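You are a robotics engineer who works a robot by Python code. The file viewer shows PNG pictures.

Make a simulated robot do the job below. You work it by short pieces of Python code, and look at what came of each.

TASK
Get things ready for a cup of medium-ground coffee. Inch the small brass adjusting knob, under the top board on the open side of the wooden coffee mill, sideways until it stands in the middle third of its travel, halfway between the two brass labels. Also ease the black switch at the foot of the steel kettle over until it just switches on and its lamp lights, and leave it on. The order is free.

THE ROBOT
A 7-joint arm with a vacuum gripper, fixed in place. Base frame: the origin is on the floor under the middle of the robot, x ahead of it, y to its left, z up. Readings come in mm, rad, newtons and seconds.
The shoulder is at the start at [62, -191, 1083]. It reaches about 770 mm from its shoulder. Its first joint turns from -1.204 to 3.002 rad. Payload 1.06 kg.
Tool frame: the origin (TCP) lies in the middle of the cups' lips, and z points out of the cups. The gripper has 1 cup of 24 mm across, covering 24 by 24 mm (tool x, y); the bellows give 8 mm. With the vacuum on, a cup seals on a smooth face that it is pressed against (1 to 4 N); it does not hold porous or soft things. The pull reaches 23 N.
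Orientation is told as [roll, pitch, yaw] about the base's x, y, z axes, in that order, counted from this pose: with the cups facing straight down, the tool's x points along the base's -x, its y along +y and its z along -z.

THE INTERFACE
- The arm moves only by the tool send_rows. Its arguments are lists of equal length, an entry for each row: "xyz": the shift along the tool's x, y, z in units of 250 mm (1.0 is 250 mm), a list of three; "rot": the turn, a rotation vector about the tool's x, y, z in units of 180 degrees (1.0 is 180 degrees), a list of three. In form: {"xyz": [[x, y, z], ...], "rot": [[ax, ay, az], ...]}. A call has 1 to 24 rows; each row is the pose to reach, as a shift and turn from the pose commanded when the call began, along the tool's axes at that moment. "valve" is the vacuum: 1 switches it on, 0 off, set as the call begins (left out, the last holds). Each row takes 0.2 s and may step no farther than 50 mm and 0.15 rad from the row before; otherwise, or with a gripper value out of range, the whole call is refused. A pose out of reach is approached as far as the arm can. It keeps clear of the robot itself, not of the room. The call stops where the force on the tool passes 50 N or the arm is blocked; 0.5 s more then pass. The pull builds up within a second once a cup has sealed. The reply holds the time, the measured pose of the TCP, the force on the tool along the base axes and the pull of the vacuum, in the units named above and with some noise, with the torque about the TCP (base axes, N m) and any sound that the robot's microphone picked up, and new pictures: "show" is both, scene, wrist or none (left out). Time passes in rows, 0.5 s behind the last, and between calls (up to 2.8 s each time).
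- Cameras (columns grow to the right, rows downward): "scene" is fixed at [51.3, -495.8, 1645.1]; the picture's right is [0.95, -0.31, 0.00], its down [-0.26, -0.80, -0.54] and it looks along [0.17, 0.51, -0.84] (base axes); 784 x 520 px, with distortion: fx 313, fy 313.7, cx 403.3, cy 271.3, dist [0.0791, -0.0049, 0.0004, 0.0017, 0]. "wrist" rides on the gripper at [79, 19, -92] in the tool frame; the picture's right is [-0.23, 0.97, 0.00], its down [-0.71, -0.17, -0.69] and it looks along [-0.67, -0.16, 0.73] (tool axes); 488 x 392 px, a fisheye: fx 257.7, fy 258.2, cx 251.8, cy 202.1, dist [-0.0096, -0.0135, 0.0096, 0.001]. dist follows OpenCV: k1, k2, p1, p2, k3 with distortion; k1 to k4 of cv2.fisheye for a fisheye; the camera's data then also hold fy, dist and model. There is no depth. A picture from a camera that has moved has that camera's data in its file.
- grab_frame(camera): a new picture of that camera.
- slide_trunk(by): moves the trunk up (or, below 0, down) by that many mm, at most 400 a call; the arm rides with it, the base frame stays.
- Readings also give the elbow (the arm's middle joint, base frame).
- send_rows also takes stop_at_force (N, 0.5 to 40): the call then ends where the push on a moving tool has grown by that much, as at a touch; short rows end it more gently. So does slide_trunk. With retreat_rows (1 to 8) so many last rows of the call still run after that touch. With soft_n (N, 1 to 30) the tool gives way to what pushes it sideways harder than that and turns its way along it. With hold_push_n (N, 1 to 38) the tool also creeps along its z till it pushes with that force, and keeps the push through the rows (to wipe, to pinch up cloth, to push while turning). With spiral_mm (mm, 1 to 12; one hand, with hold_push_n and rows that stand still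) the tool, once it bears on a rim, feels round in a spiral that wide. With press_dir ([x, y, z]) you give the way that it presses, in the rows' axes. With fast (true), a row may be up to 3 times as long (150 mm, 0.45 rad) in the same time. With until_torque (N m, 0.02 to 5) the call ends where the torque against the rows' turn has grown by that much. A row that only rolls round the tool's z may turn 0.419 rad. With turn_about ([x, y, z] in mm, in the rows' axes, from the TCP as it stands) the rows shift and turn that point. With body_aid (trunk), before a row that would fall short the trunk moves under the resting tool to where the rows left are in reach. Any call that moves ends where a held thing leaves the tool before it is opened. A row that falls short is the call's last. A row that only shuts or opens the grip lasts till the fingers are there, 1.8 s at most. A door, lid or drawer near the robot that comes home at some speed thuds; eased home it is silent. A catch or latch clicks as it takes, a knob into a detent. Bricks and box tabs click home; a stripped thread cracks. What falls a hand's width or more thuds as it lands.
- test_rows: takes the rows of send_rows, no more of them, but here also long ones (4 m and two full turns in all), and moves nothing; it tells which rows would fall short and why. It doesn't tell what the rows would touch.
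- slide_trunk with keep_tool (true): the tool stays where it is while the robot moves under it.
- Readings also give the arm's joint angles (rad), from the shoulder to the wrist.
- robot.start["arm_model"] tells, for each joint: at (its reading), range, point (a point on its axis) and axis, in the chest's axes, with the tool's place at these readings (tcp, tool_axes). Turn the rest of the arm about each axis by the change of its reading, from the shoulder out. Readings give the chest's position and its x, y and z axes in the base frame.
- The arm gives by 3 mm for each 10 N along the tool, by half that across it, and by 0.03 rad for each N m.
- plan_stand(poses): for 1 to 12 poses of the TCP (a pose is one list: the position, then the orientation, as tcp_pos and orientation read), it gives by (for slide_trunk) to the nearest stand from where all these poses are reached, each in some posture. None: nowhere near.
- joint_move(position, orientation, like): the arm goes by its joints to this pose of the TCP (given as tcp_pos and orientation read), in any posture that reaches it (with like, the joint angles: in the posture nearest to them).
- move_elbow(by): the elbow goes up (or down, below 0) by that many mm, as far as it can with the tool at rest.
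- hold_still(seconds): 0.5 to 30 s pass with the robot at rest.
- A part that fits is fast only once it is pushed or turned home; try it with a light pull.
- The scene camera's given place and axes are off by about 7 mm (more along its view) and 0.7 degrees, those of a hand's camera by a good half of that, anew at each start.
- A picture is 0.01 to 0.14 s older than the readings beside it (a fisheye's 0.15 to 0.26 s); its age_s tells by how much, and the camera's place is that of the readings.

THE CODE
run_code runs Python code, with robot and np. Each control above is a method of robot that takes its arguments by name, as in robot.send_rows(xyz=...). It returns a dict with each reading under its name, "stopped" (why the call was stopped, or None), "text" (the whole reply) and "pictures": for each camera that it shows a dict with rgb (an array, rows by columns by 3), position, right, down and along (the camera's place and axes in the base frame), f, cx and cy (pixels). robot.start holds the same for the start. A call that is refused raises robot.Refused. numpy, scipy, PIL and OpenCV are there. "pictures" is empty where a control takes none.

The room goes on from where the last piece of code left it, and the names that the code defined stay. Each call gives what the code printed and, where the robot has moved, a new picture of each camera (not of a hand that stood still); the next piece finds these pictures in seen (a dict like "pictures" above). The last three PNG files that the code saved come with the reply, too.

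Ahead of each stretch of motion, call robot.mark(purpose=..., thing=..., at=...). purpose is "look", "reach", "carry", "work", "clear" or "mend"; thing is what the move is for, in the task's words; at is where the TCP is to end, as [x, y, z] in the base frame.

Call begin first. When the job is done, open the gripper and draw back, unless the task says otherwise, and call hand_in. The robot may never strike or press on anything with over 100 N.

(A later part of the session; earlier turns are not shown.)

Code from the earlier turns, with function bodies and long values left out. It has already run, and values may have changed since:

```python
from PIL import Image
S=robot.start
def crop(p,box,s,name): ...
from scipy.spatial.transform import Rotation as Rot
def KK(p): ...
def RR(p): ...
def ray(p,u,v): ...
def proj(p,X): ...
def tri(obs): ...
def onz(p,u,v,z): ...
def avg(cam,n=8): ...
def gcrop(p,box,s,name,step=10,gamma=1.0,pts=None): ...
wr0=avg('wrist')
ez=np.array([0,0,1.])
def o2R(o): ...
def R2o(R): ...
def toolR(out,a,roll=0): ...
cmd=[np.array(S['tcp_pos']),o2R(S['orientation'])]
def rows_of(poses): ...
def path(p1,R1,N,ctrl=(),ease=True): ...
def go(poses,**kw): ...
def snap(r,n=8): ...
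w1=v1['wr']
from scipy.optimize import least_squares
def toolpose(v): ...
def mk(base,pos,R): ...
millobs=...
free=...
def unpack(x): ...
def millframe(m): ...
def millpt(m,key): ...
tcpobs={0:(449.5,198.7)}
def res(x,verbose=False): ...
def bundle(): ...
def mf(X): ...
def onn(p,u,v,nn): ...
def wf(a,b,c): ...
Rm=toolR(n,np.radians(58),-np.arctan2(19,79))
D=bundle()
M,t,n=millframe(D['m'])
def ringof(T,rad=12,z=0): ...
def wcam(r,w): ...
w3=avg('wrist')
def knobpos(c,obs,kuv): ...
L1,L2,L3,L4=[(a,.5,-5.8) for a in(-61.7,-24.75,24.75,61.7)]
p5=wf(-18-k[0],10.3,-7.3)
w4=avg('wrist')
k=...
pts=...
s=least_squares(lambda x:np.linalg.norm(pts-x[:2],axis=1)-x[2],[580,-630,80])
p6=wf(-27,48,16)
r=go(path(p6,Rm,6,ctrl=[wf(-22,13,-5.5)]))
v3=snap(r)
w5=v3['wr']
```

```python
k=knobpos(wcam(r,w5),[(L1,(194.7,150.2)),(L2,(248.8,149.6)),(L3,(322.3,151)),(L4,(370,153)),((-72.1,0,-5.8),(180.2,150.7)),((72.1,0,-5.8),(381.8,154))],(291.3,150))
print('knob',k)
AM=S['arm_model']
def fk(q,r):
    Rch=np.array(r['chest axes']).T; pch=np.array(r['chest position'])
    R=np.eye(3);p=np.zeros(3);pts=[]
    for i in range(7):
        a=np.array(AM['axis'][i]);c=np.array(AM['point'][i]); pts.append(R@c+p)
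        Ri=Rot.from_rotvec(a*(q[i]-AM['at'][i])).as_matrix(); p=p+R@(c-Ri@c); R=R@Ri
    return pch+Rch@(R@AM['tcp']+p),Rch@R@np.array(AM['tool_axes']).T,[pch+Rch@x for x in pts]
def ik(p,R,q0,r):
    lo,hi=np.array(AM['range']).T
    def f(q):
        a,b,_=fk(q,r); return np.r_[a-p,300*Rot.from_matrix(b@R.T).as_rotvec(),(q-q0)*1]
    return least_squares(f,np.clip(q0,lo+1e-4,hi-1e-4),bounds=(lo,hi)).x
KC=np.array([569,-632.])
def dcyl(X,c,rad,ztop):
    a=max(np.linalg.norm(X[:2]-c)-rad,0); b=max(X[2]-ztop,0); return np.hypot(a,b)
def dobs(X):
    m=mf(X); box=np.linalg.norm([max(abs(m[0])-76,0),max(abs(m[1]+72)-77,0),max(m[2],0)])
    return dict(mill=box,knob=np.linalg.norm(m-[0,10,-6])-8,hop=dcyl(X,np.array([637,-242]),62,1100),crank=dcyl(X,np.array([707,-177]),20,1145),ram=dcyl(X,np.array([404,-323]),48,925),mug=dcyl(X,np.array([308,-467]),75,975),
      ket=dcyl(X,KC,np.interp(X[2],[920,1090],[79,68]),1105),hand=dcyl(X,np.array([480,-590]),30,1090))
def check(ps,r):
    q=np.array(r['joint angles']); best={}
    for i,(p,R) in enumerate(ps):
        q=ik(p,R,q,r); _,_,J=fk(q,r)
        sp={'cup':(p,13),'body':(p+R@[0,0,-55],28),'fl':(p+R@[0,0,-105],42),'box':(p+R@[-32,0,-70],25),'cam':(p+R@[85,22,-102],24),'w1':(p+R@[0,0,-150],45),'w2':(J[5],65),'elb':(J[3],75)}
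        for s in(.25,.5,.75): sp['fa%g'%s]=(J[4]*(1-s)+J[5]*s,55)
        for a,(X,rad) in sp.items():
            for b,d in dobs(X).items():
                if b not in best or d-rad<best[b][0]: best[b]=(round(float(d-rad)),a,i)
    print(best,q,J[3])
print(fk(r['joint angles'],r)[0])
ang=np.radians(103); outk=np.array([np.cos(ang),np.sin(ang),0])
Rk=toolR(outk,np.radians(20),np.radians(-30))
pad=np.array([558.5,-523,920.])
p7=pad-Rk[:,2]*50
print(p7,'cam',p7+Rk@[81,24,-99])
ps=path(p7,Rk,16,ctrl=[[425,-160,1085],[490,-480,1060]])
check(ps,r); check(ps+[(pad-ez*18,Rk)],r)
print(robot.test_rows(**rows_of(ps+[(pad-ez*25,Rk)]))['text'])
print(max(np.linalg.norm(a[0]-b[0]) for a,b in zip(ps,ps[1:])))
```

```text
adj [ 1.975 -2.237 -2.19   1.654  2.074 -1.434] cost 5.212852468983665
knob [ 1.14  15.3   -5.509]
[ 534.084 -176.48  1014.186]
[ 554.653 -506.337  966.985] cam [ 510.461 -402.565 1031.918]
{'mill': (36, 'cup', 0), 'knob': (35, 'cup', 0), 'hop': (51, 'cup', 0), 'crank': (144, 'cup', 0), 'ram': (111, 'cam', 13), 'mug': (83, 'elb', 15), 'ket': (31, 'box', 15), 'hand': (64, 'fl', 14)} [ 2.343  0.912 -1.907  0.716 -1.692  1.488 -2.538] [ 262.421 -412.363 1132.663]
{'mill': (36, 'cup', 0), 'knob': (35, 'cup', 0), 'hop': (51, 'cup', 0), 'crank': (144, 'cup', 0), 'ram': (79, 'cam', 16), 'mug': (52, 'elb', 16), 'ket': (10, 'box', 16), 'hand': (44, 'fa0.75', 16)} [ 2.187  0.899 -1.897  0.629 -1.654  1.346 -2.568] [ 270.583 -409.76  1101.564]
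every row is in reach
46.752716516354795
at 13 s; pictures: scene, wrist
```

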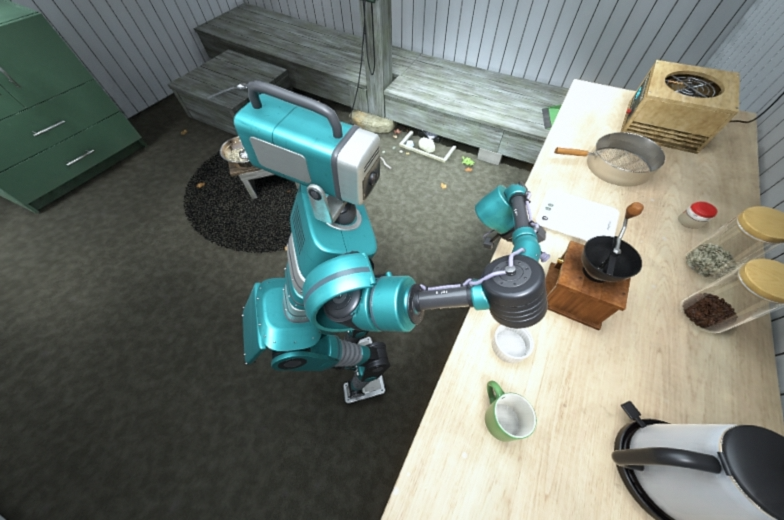

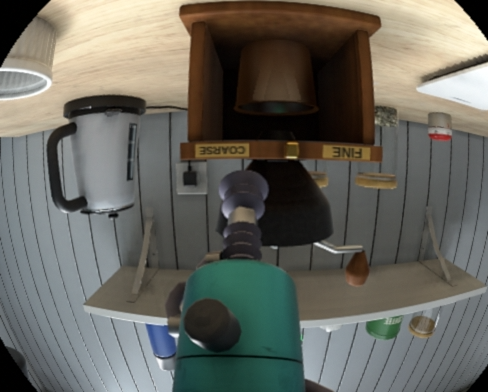

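```python
for an,tl,ro in[(100,23,-60),(100,23,-75),(96,20,-75),(103,26,-50)]:
    ang=np.radians(an); outk=np.array([np.cos(ang),np.sin(ang),0])
    Rk=toolR(outk,np.radians(tl),np.radians(ro)); p7=pad-Rk[:,2]*45
    print(an,tl,ro,p7,'cam',p7+Rk@[81,24,-99])
    ps=path(p7,Rk,18,ctrl=[[425,-160,1085],[490,-480,1060]])
    check(ps+[(pad-ez*18,Rk)],r)
    print(robot.test_rows(**rows_of(ps+[(pad-ez*25,Rk)]))['text'])
```

```text
100 23 -60 [ 555.447 -505.684  961.423] cam [ 481.669 -422.131 1028.607]
{'mill': (36, 'cup', 0), 'knob': (34, 'cup', 0), 'hop': (50, 'cup', 0), 'crank': (143, 'cup', 0), 'ram': (78, 'cam', 18), 'mug': (56, 'elb', 18), 'ket': (18, 'cup', 18), 'hand': (52, 'fa0.75', 18)} [ 2.212  0.891 -1.957  0.661 -1.676  1.335 -2.993] [ 271.659 -408.344 1105.513]
every row is in reach
100 23 -75 [ 555.447 -505.684  961.423] cam [ 470.739 -440.077 1035.303]
{'mill': (36, 'cup', 0), 'knob': (34, 'cup', 0), 'hop': (50, 'cup', 0), 'crank': (143, 'cup', 0), 'ram': (91, 'cam', 18), 'mug': (63, 'cam', 18), 'ket': (18, 'cup', 18), 'hand': (57, 'fl', 18)} [ 2.417  0.921 -2.329  0.926 -1.571  1.22  -3.002] [ 255.257 -418.059 1135.133]
would fall short: row 15, 16, 17, 18, 19 (row 15: joint 7 at its end (1 is at the shoulder); short by 17.0 mm and 0.035 rad; another posture of the arm reaches the last pose; with body_aid the robot looks for a place from which the rows are in reach)
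96 20 -75 [ 556.891 -507.693  962.286] cam [ 477.382 -440.291 1040.217]
{'mill': (36, 'cup', 0), 'knob': (34, 'cup', 0), 'hop': (50, 'cup', 0), 'crank': (143, 'cup', 0), 'ram': (94, 'cam', 18), 'mug': (68, 'cam', 18), 'ket': (18, 'cup', 18), 'hand': (55, 'fl', 18)} [ 2.355  0.929 -2.213  0.863 -1.571  1.285 -3.002] [ 257.259 -418.38  1125.591]
would fall short: row 15, 16, 17, 18, 19 (row 15: joint 7 at its end (1 is at the shoulder); short by 12.0 mm and 0.035 rad; another posture of the arm reaches the last pose; with body_aid the robot looks for a place from which the rows are in reach)
103 26 -50 [ 554.062 -503.779  960.446] cam [ 484.628 -410.282 1018.543]
{'mill': (36, 'cup', 0), 'knob': (34, 'cup', 0), 'hop': (50, 'cup', 0), 'crank': (143, 'cup', 0), 'ram': (68, 'cam', 18), 'mug': (58, 'elb', 18), 'ket': (18, 'cup', 18), 'hand': (57, 'fa0.75', 18)} [ 2.233  0.919 -1.973  0.746 -1.732  1.304 -2.8  ] [ 265.08  -414.176 1108.242]
every row is in reach
at 13 s; pictures: scene, wrist
```

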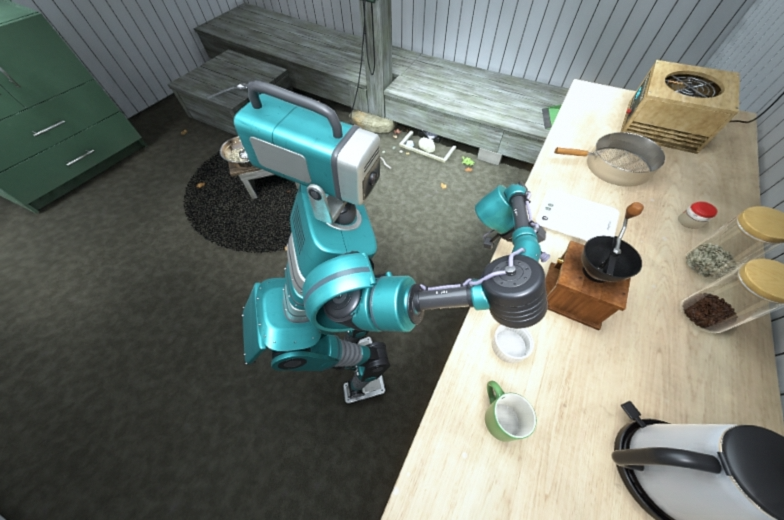

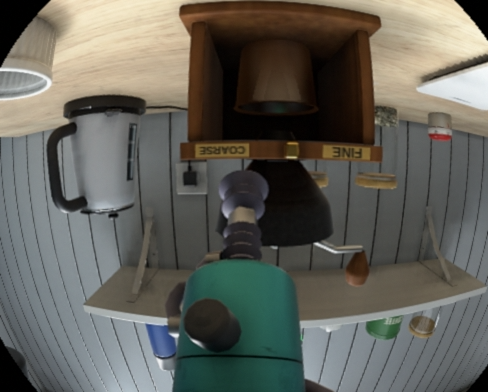

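```python
ang=np.radians(101); outk=np.array([np.cos(ang),np.sin(ang),0])
Rk=toolR(outk,np.radians(24),np.radians(-42)); p7=pad-Rk[:,2]*42
ps=path(p7,Rk,18,ctrl=[[425,-160,1085],[490,-480,1060]])
check(ps+[(pad-ez*18,Rk)],r)
tx=robot.test_rows(**rows_of(ps+[(pad-ez*25,Rk)]))['text']; print(tx); assert 'every row' in tx
robot.mark(purpose='reach',thing='black switch at the foot of the kettle',at=p7.tolist())
r=go(ps)
v4=snap(r); v4['cmd']=(cmd[0].copy(),cmd[1].copy()); w6=v4['wr']
gcrop(w6,(160,90,310,210),8,'a.png',step=5,gamma=.6)
gcrop(v4['sc'],(480,280,784,520),4,'b.png',step=20,gamma=.8)
gcrop(w6,(0,0,488,392),3,'c.png',step=20,gamma=.7)
```

```text
{'mill': (36, 'cup', 0), 'knob': (34, 'cup', 0), 'hop': (50, 'cup', 0), 'crank': (143, 'cup', 0), 'ram': (71, 'cam', 18), 'mug': (55, 'elb', 18), 'ket': (18, 'cup', 18), 'hand': (54, 'fa0.75', 18)} [ 2.212  0.902 -1.943  0.691 -1.708  1.33  -2.673] [ 269.276 -410.611 1105.486]
every row is in reach
time_s: 17.1
tcp_pos: [556.5, -506.3, 957.9]
orientation: [-0.288, -0.312, -0.595]
contact_force: [-0.6, -1.0, -0.5]
moment: [-0.02, 0.01, 0.01]
pull: 0.0
joint angles: [2.356, 0.913, -1.965, 0.784, -1.731, 1.449, -2.644]
elbow: [263.3, -415.5, 1134.4]
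joints allow a turn about the tool's z of: [5.585, -0.349]
trunk travel left (down, up): [-378.0, 115.0]
chest position: [44.5, 0.9, 1091.4]
chest axes: [[0.8879, 0.0, -0.4599], [0.0, 1.0, 0.0], [0.4599, 0.0, 0.8879]]
at 17 s; pictures: scene, wrist, a.png, b.png, c.png
```

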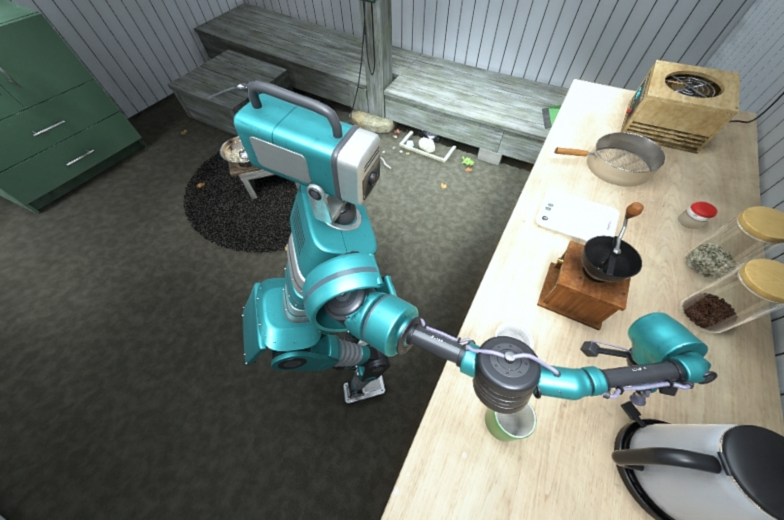

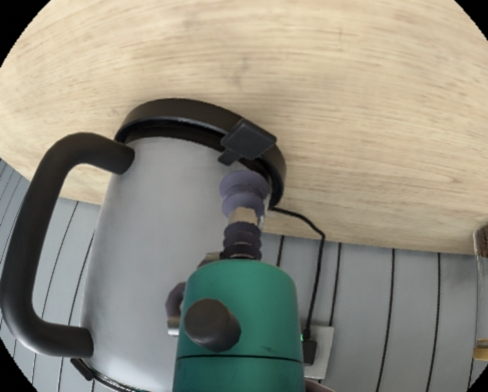

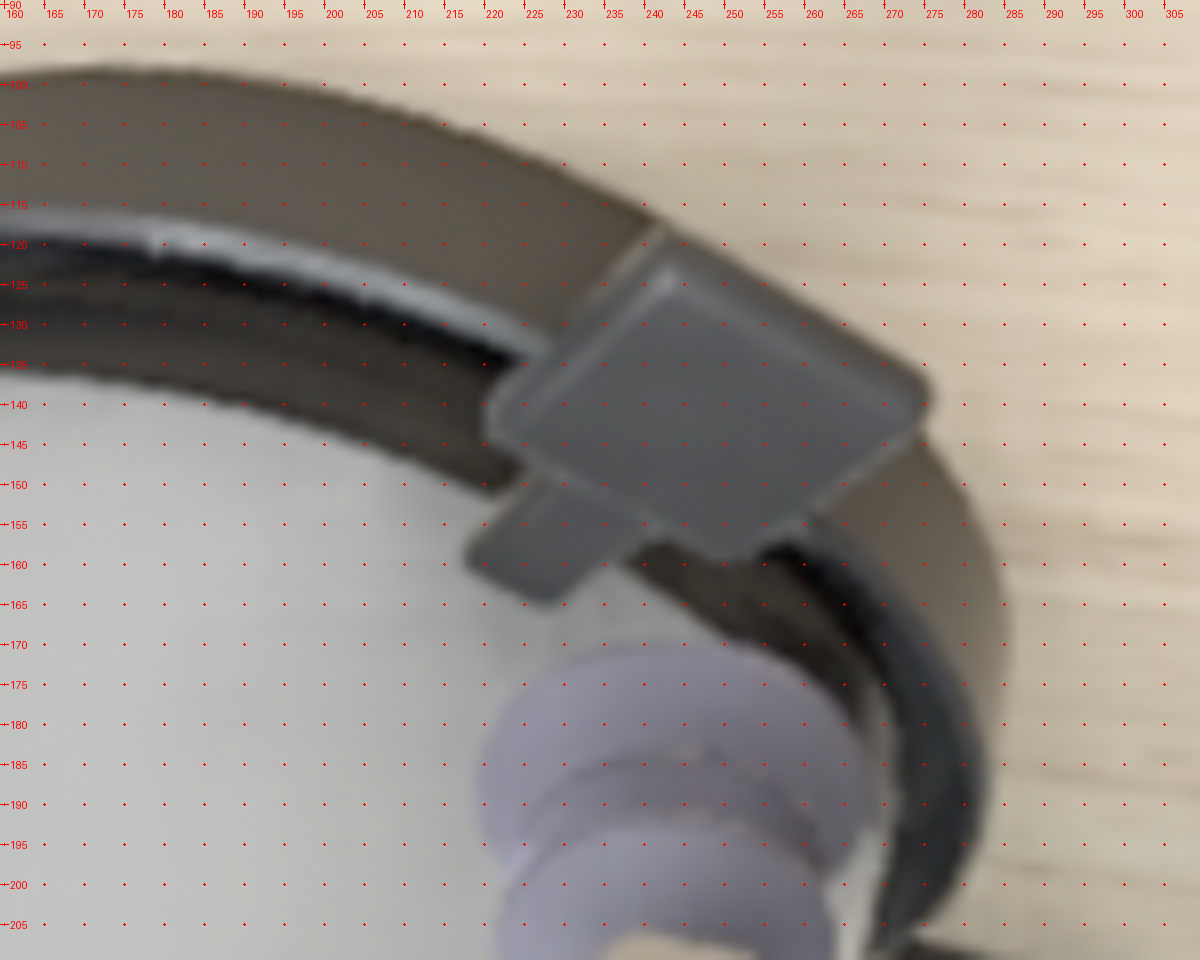

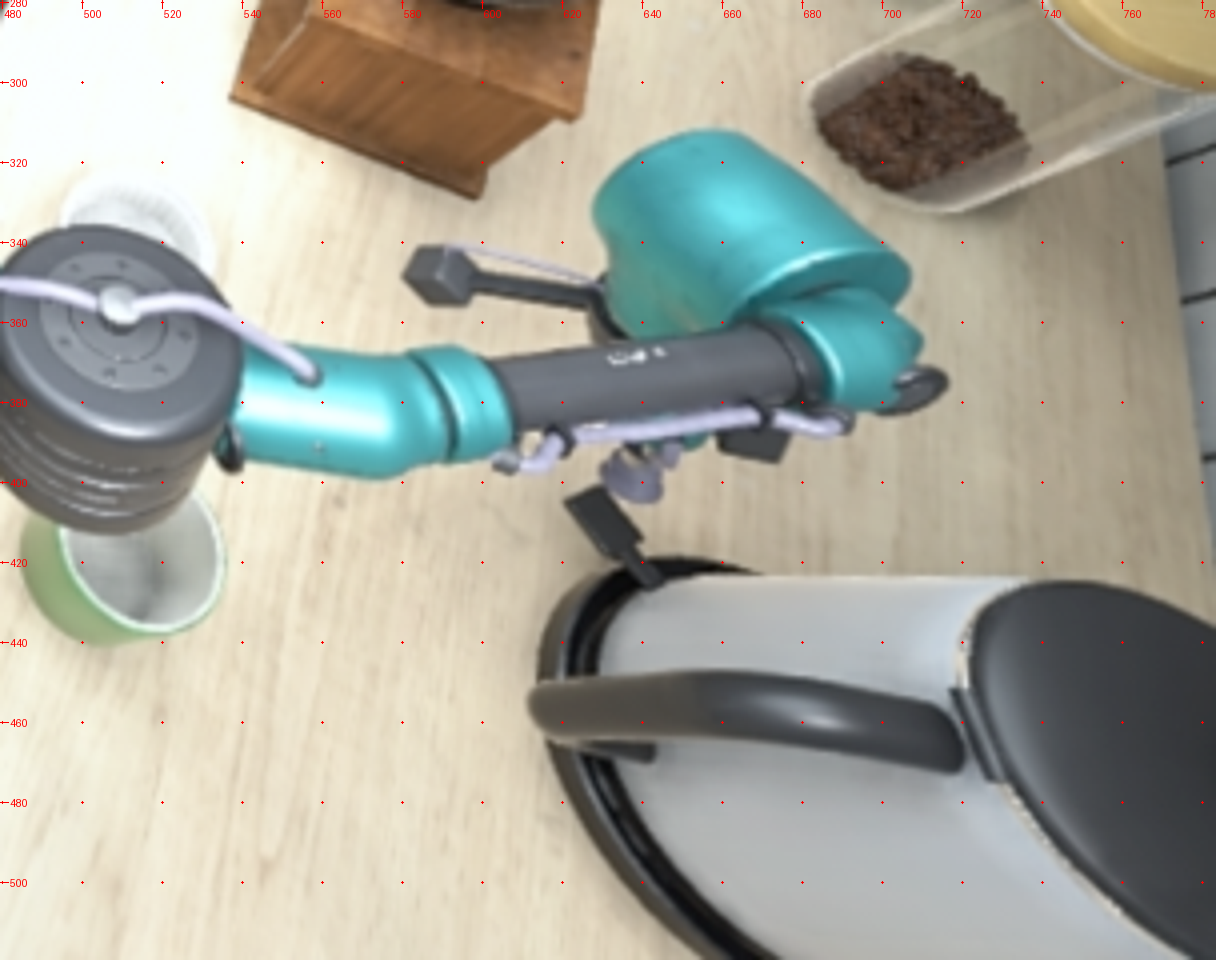

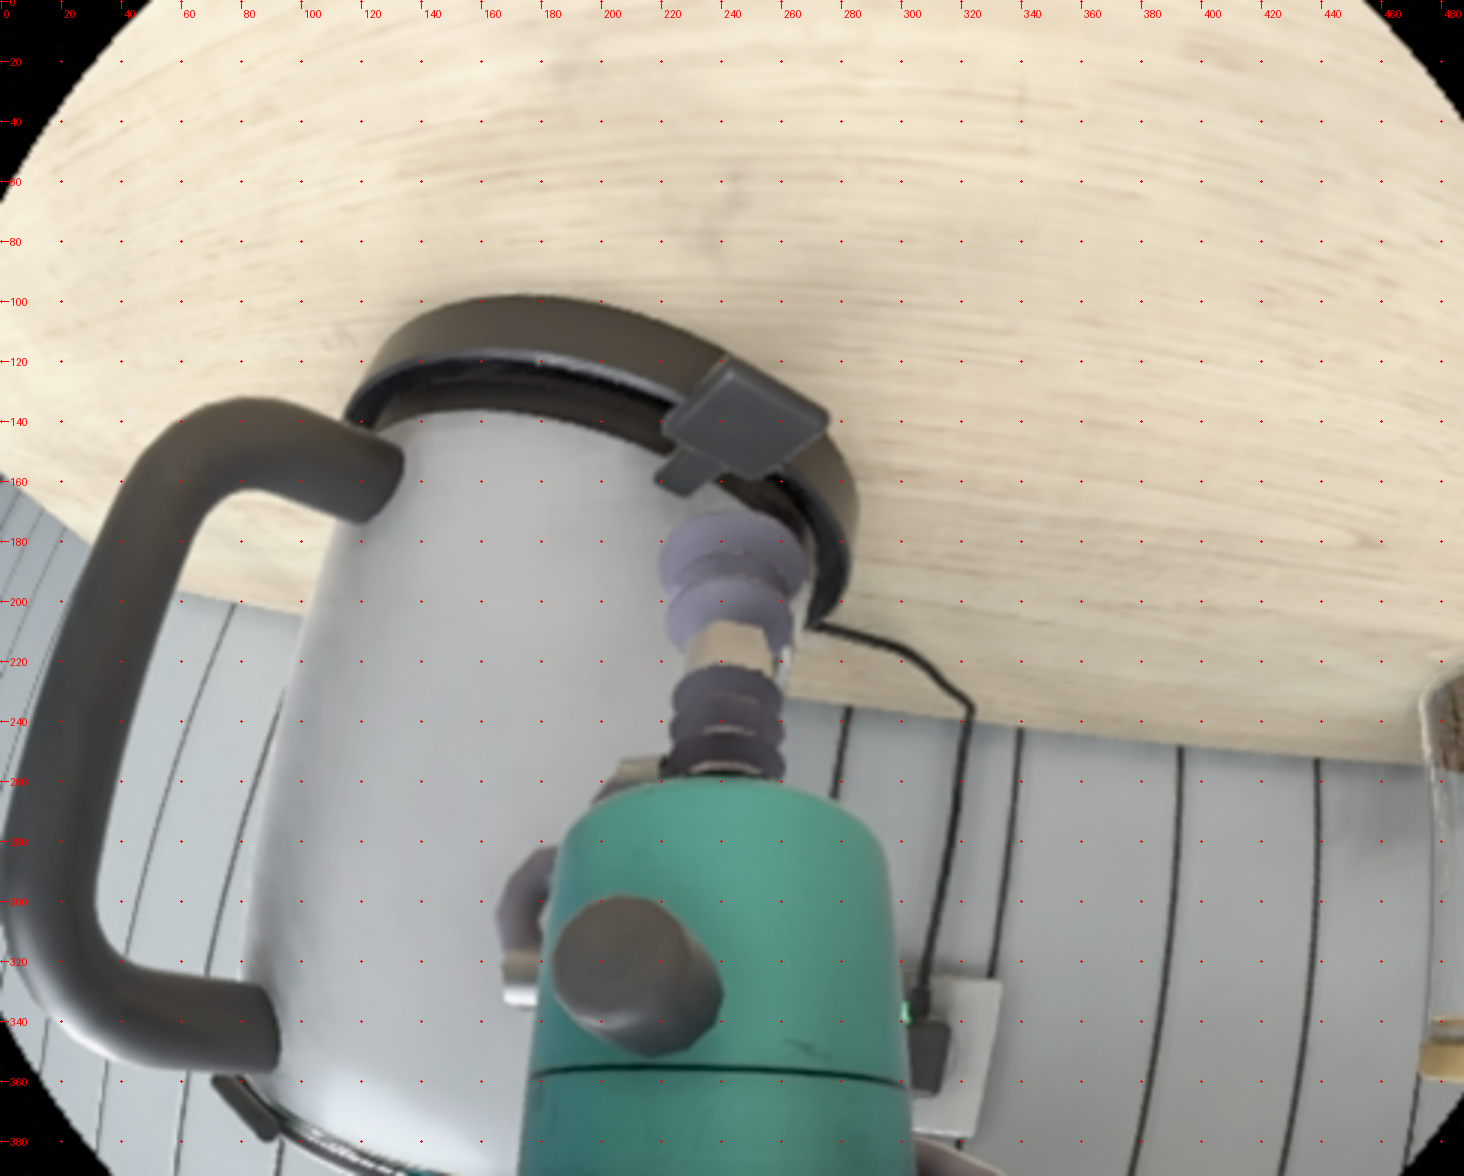

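```python
free['l1'][3]=(194.7,150.2); free['l2'][3]=(248.8,149.6); free['l3'][3]=(322.3,151); free['l4'][3]=(370,153)
tcpobs[3]=(545.2,257.3); tcpobs[4]=(637.2,399.7)
millobs[(-1,1,'tab')]['s']=(536.7,304.3)
free.update({'pa':{'s':(621.5,404.7),4:(243,123.7)},'pb':{'s':(629.7,400.4),4:(276,141)},'pc':{'s':(640.5,414.2),4:(251,160.5)},'pd':{'s':(632,418.3),4:(220.7,144)},
'root':{'s':(643.7,426),4:(222.7,162.7),1:(115.3,158),2:(110.5,121),0:(99.3,228.8)}})
free['sockB'][4]=(330,378.5)
Mold=M.copy(); D=bundle()
for k in('pa','pb','pc','pd','root'): print(k,D['pts'][k])
print('tcp',D['T',4][0],cmd[0])
pts=np.array([onz(D[4],*uv,880.3)[:2] for uv in[(130,111),(145,102),(175,97.7),(200,101),(220,107),(238,115.3),(280,152),(285.7,168)]])
s=least_squares(lambda x:np.linalg.norm(pts-x[:2],axis=1)-x[2],[580,-630,80]); print(s.x,s.fun)
```

```text
(-1, 1, 'top') 0 [ 0.348 -0.903]
sockB 0 [ 1.013 -0.25 ]
ram s [ 0.272 -1.133]
ram 0 [-1.703  0.072]
root 0 [-0.851  0.123]
cost 45.36468436792117 113
cams [  9.925   3.395  -0.91   -5.2   -11.511  -0.356   2.502   4.915  -7.431  -1.53   -3.095   0.261]
mill [ 636.249 -240.363   78.902   71.901   71.499  997.761  986.27   890.677  881.651   74.882   76.331   19.762]
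sd [0.843 0.89  0.384 0.416 0.502 0.685 0.697 1.018 1.156 0.463 0.634 0.232]
[[ 0.152 -0.001  0.042 -1.724 -1.32   2.717]
 [-0.055 -0.148  0.117 -1.404  1.245  0.422]
 [-0.884  1.516  1.142  2.336  1.231  1.828]
 [ 0.725 -0.812 -1.741  0.062  0.57  -1.059]
 [-0.099 -0.164  0.014  0.599 -8.696 -3.345]]
pa [ 546.488 -507.038  919.452]
pb [ 569.364 -504.493  918.992]
pc [ 571.181 -531.75   920.616]
pd [ 547.758 -533.905  919.786]
root [ 560.416 -551.459  919.944]
tcp [ 555.978 -506.623  957.663] [ 555.24  -506.231  958.369]
[ 567.739 -633.537   91.662] [-0.42   0.295  0.441  0.124 -0.09  -0.453 -0.157  0.26 ]
at 17 s; pictures: none, as the robot has not moved
```

```python
p8=np.array([558.7,-521.5,930.])
robot.mark(purpose='reach',thing='black switch at the foot of the kettle',at=p8.tolist())
r=go(path(p8,Rk,5,ctrl=[[558,-519,942]],ease=False),stop_at_force=4)
if r['stopped'] is None:
    p9=np.array([558.7,-521.5,915.])
    robot.mark(purpose='work',thing='black switch at the foot of the kettle',at=p9.tolist())
    r=go(path(p9,Rk,8,ease=False),stop_at_force=7)
w7=avg('wrist'); s7=avg('scene')
gcrop(w7,(100,110,310,260),6,'a.png',step=10,gamma=.6)
gcrop(s7,(590,360,720,480),7,'b.png',step=10,gamma=.8)
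```

```text
time_s: 18.9
tcp_pos: [559.3, -521.6, 930.9]
orientation: [-0.288, -0.312, -0.595]
contact_force: [-0.6, 0.5, 0.4]
moment: [-0.01, 0.02, 0.01]
pull: 0.0
joint angles: [2.278, 0.901, -1.953, 0.703, -1.716, 1.377, -2.684]
elbow: [269.0, -411.2, 1115.4]
joints allow a turn about the tool's z of: [5.585, -0.175]
trunk travel left (down, up): [-378.0, 115.0]
chest position: [44.6, 0.9, 1091.4]
chest axes: [[0.8879, 0.0, -0.46], [0.0, 1.0, 0.0], [0.46, 0.0, 0.8879]]
time_s: 20.8
tcp_pos: [559.8, -521.3, 917.1]
orientation: [-0.288, -0.312, -0.595]
contact_force: [-0.1, -0.3, -0.6]
moment: [-0.01, 0.04, 0.0]
pull: 0.0
joint angles: [2.246, 0.904, -1.951, 0.707, -1.714, 1.351, -2.672]
elbow: [266.2, -410.3, 1112.8]
joints allow a turn about the tool's z of: [5.585, -0.349]
trunk travel left (down, up): [-378.0, 115.0]
chest position: [44.7, 0.9, 1091.4]
chest axes: [[0.8879, 0.0, -0.4601], [0.0, 1.0, 0.0], [0.4601, 0.0, 0.8879]]
heard: click
at 21 s; pictures: scene, wrist, a.png, b.png
```

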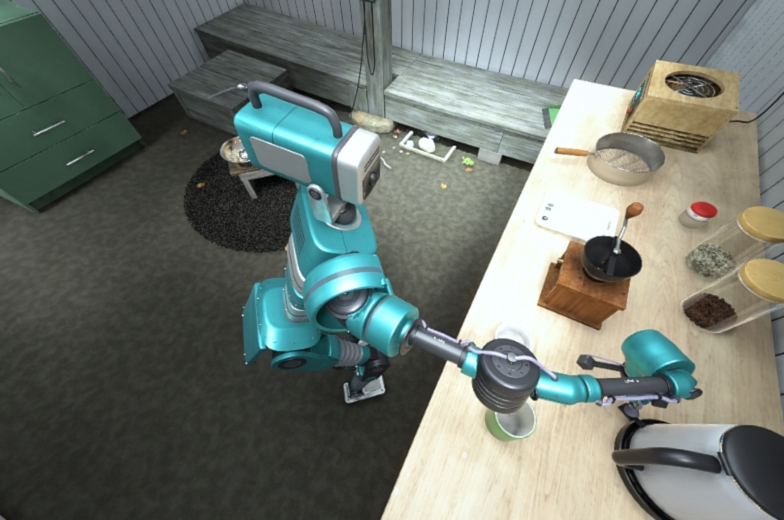

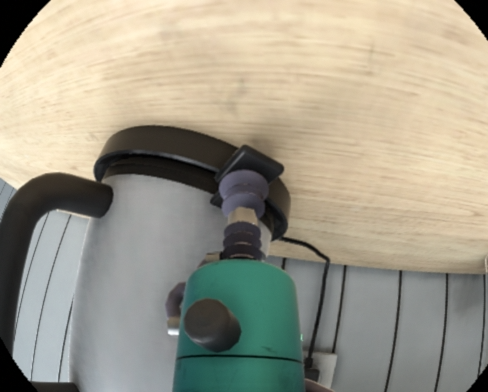

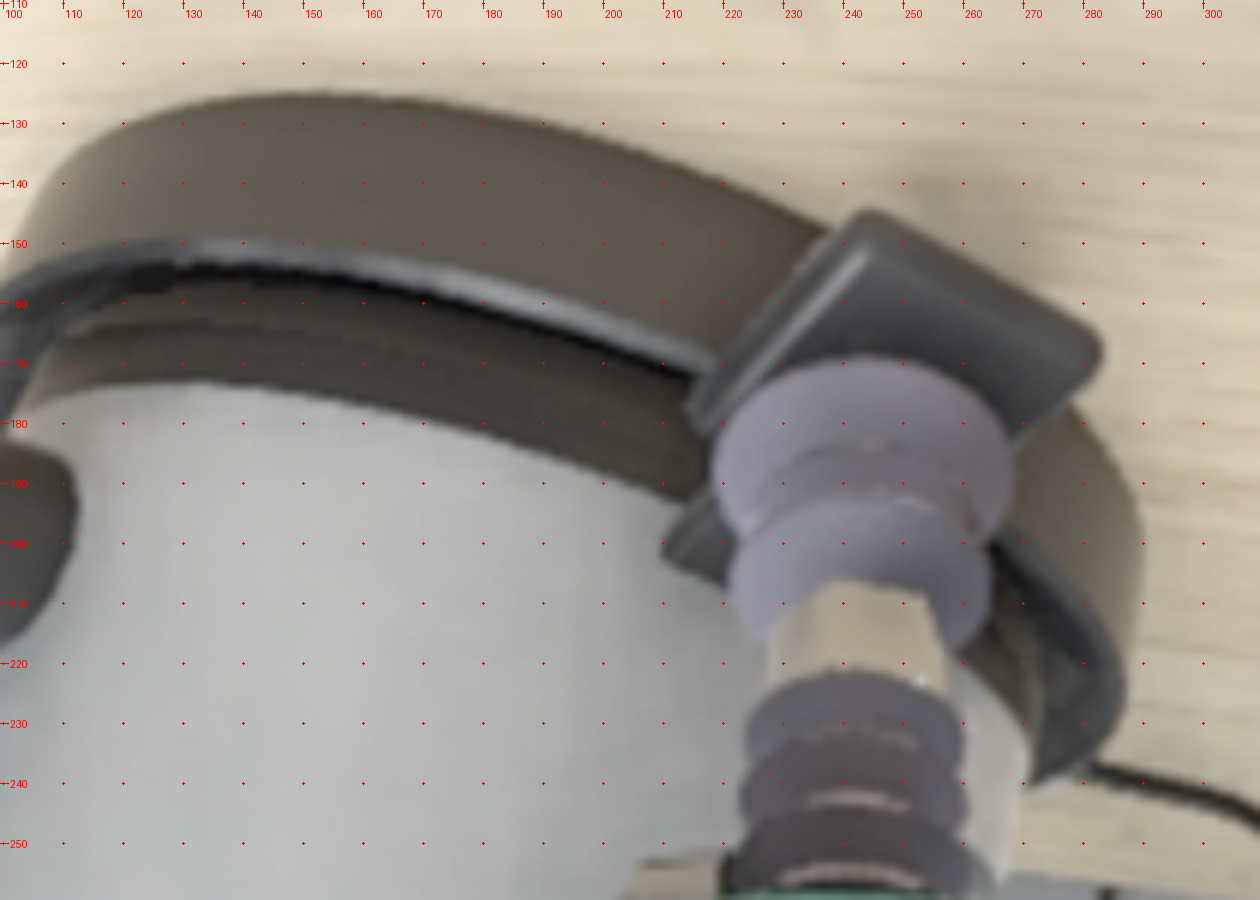

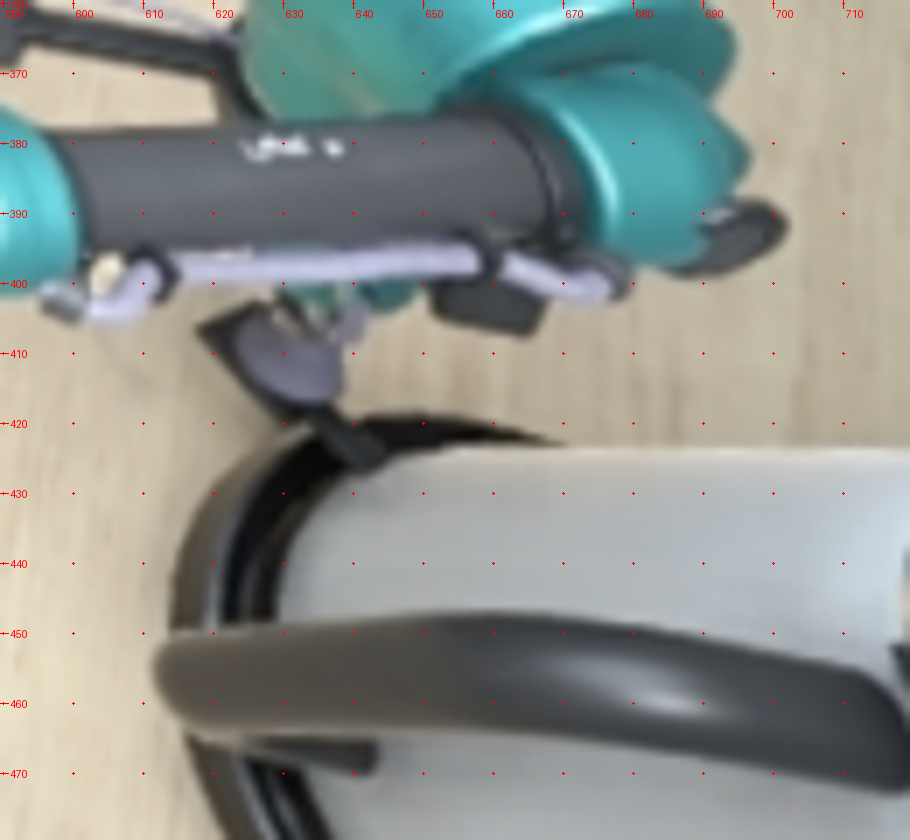

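```python
c7=wcam(r,w7)
print(tri([(D['s'],617.8,406.4),(c7,244.7,150.5)]))
a=s7['rgb'].astype(float); b=v4['sc']['rgb'].astype(float)
Image.fromarray(np.clip(128+3*(a-b),0,255).astype(np.uint8)).crop((560,340,784,520)).resize((1120,900)).save('a.png')
gcrop(w7,(0,0,488,392),3,'b.png',step=40,gamma=.8)
gcrop(s7,(590,380,784,520),6,'c.png',step=20,gamma=.7)
g1=tri([(D[1],135.2,168),(D[2],135.5,128.5)]); g2=tri([(D[1],127.5,220.5),(D[2],132,187.5),(D[0],87,277.5)]); print(g1,g2)
print(proj(c7,[g1[0],g2[0]]))
```

```text
(array([ 547.152, -508.065,  905.397]), [0.5, 0.5])
(array([ 606.646, -549.297,  933.933]), [0.3, 0.3]) (array([ 604.986, -575.424, 1040.115]), [0.1, 0.3, 0.2])
[[271.    253.683]
 [216.762 394.232]]
at 21 s; pictures: a.png, b.png, c.png
```

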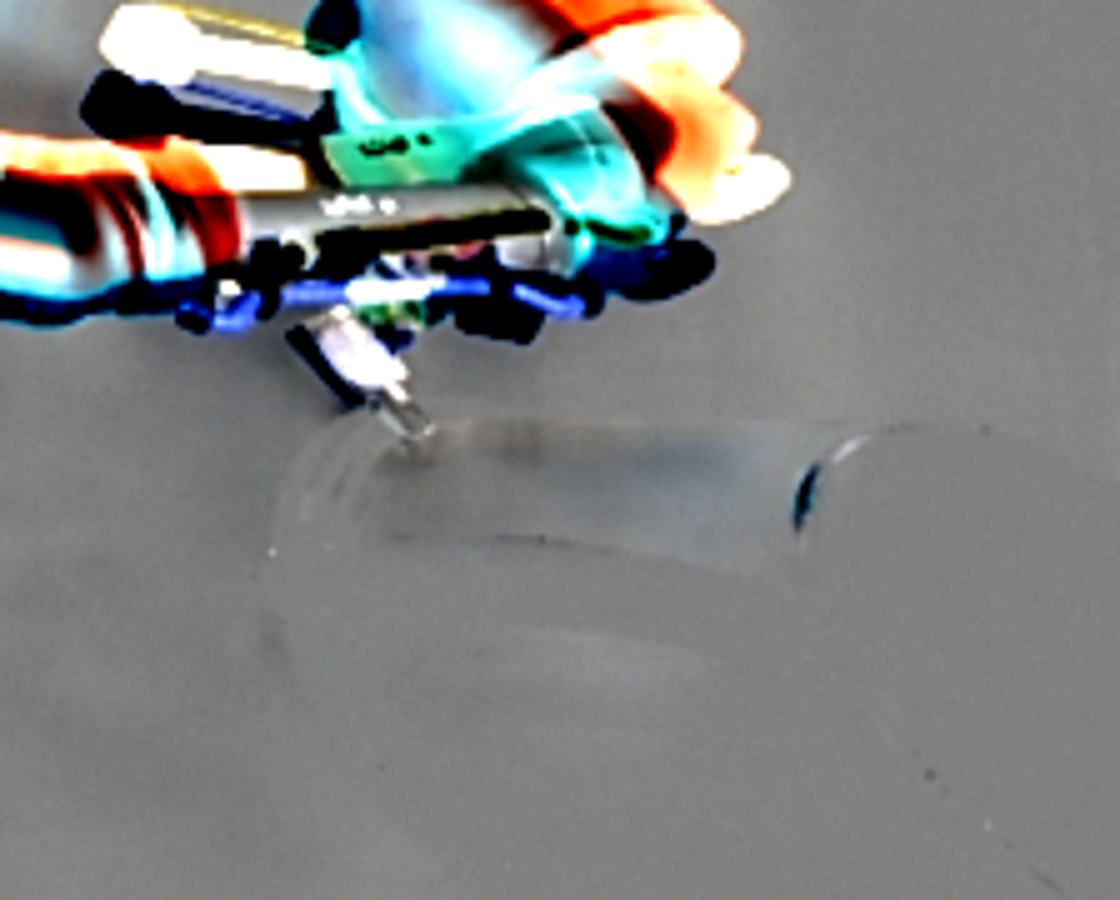

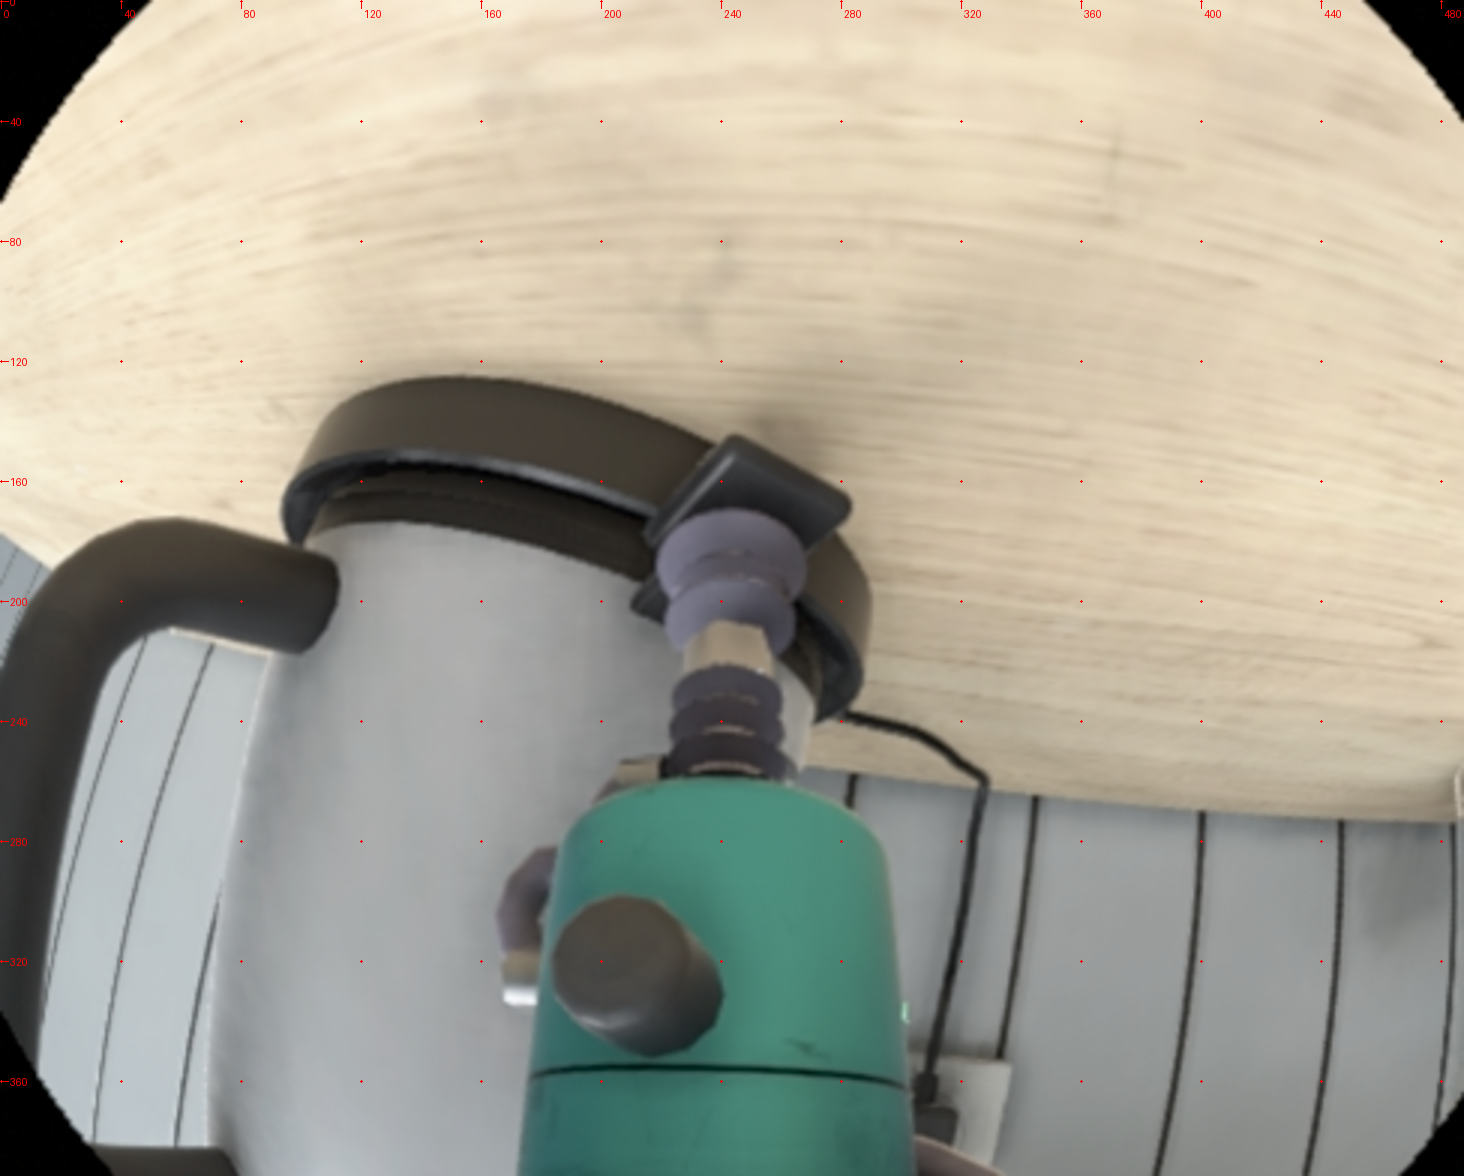

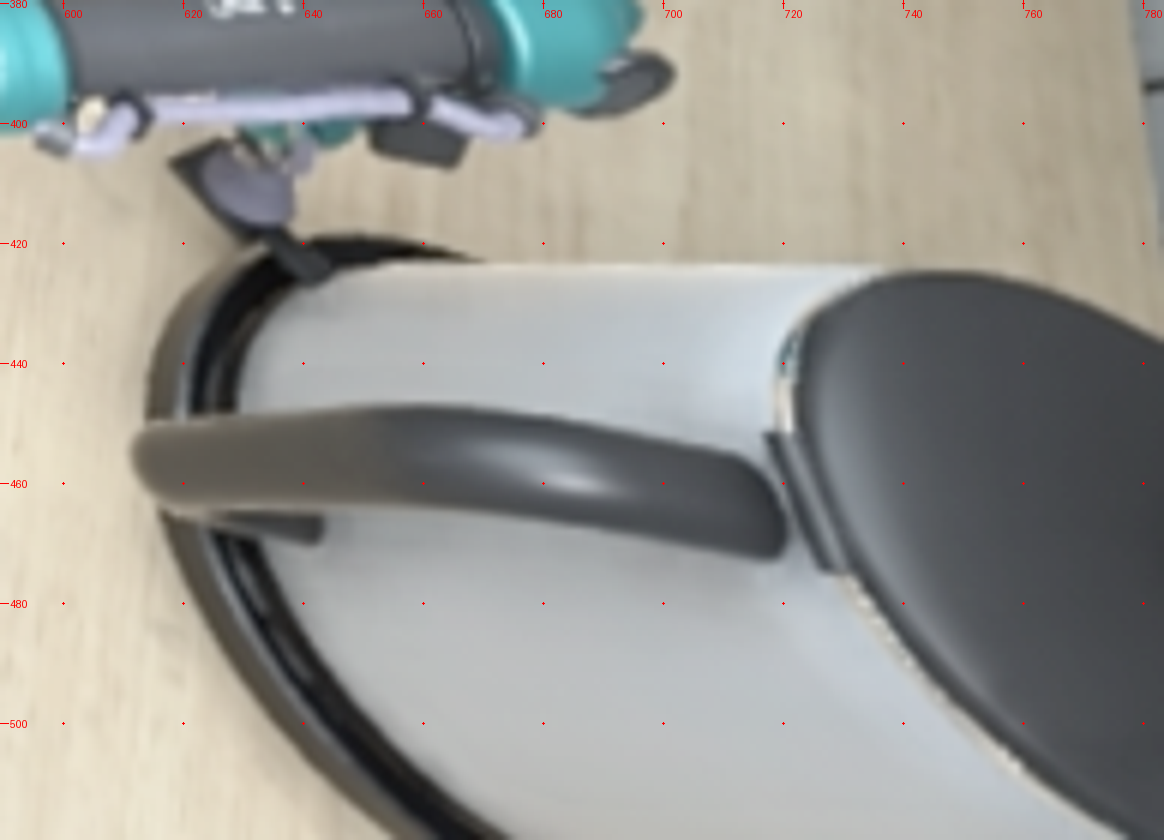

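```python
Re=toolR(outk,np.radians(24),np.radians(-10)); pe=np.array([520,-455,1045.])
ps=path(pe,Re,9,ctrl=[cmd[0]-Rk[:,2]*70])
check(ps,r)
T=D['tool']; ce=mk(w7,pe+Re@T['position'],Re@RR(T)); print(ce['position'],proj(ce,[g1[0],g2[0],pad]))
tx=robot.test_rows(**rows_of(ps))['text']; print(tx); assert 'every row' in tx
robot.mark(purpose='clear',thing='black switch at the foot of the kettle',at=pe.tolist())
r=go(ps,valve=0)
w8=avg('wrist'); s8=avg('scene')
gcrop(w8,(170,60,390,290),5,'a.png',step=20,gamma=.8)
gcrop(s8,(470,190,784,520),4,'b.png',step=20,gamma=.8)
```

```text
{'mill': (94, 'cam', 4), 'knob': (169, 'cam', 6), 'hop': (76, 'cam', 8), 'crank': (208, 'w2', 5), 'ram': (77, 'cam', 0), 'mug': (64, 'elb', 0), 'ket': (21, 'cup', 0), 'hand': (56, 'fa0.75', 0)} [ 2.582  0.977 -1.934  1.071 -1.777  1.715 -1.95 ] [ 232.139 -425.523 1170.45 ]
[ 506.804 -338.095 1101.627] [[311.77  137.681]
 [314.417 239.228]
 [272.956 107.436]]
every row is in reach
time_s: 22.9
tcp_pos: [521.1, -454.5, 1044.1]
orientation: [-0.075, -0.414, -1.189]
contact_force: [-0.6, 0.4, -0.1]
moment: [-0.01, -0.01, -0.01]
pull: 0.1
joint angles: [2.592, 0.97, -1.965, 1.073, -1.761, 1.698, -1.943]
elbow: [230.2, -420.3, 1174.5]
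joints allow a turn about the tool's z of: [4.887, -1.047]
trunk travel left (down, up): [-378.0, 115.0]
chest position: [43.3, -0.1, 1093.2]
chest axes: [[0.8888, 0.0, -0.4583], [0.0, 1.0, 0.0], [0.4583, 0.0, 0.8888]]
at 23 s; pictures: scene, wrist, a.png, b.png
```

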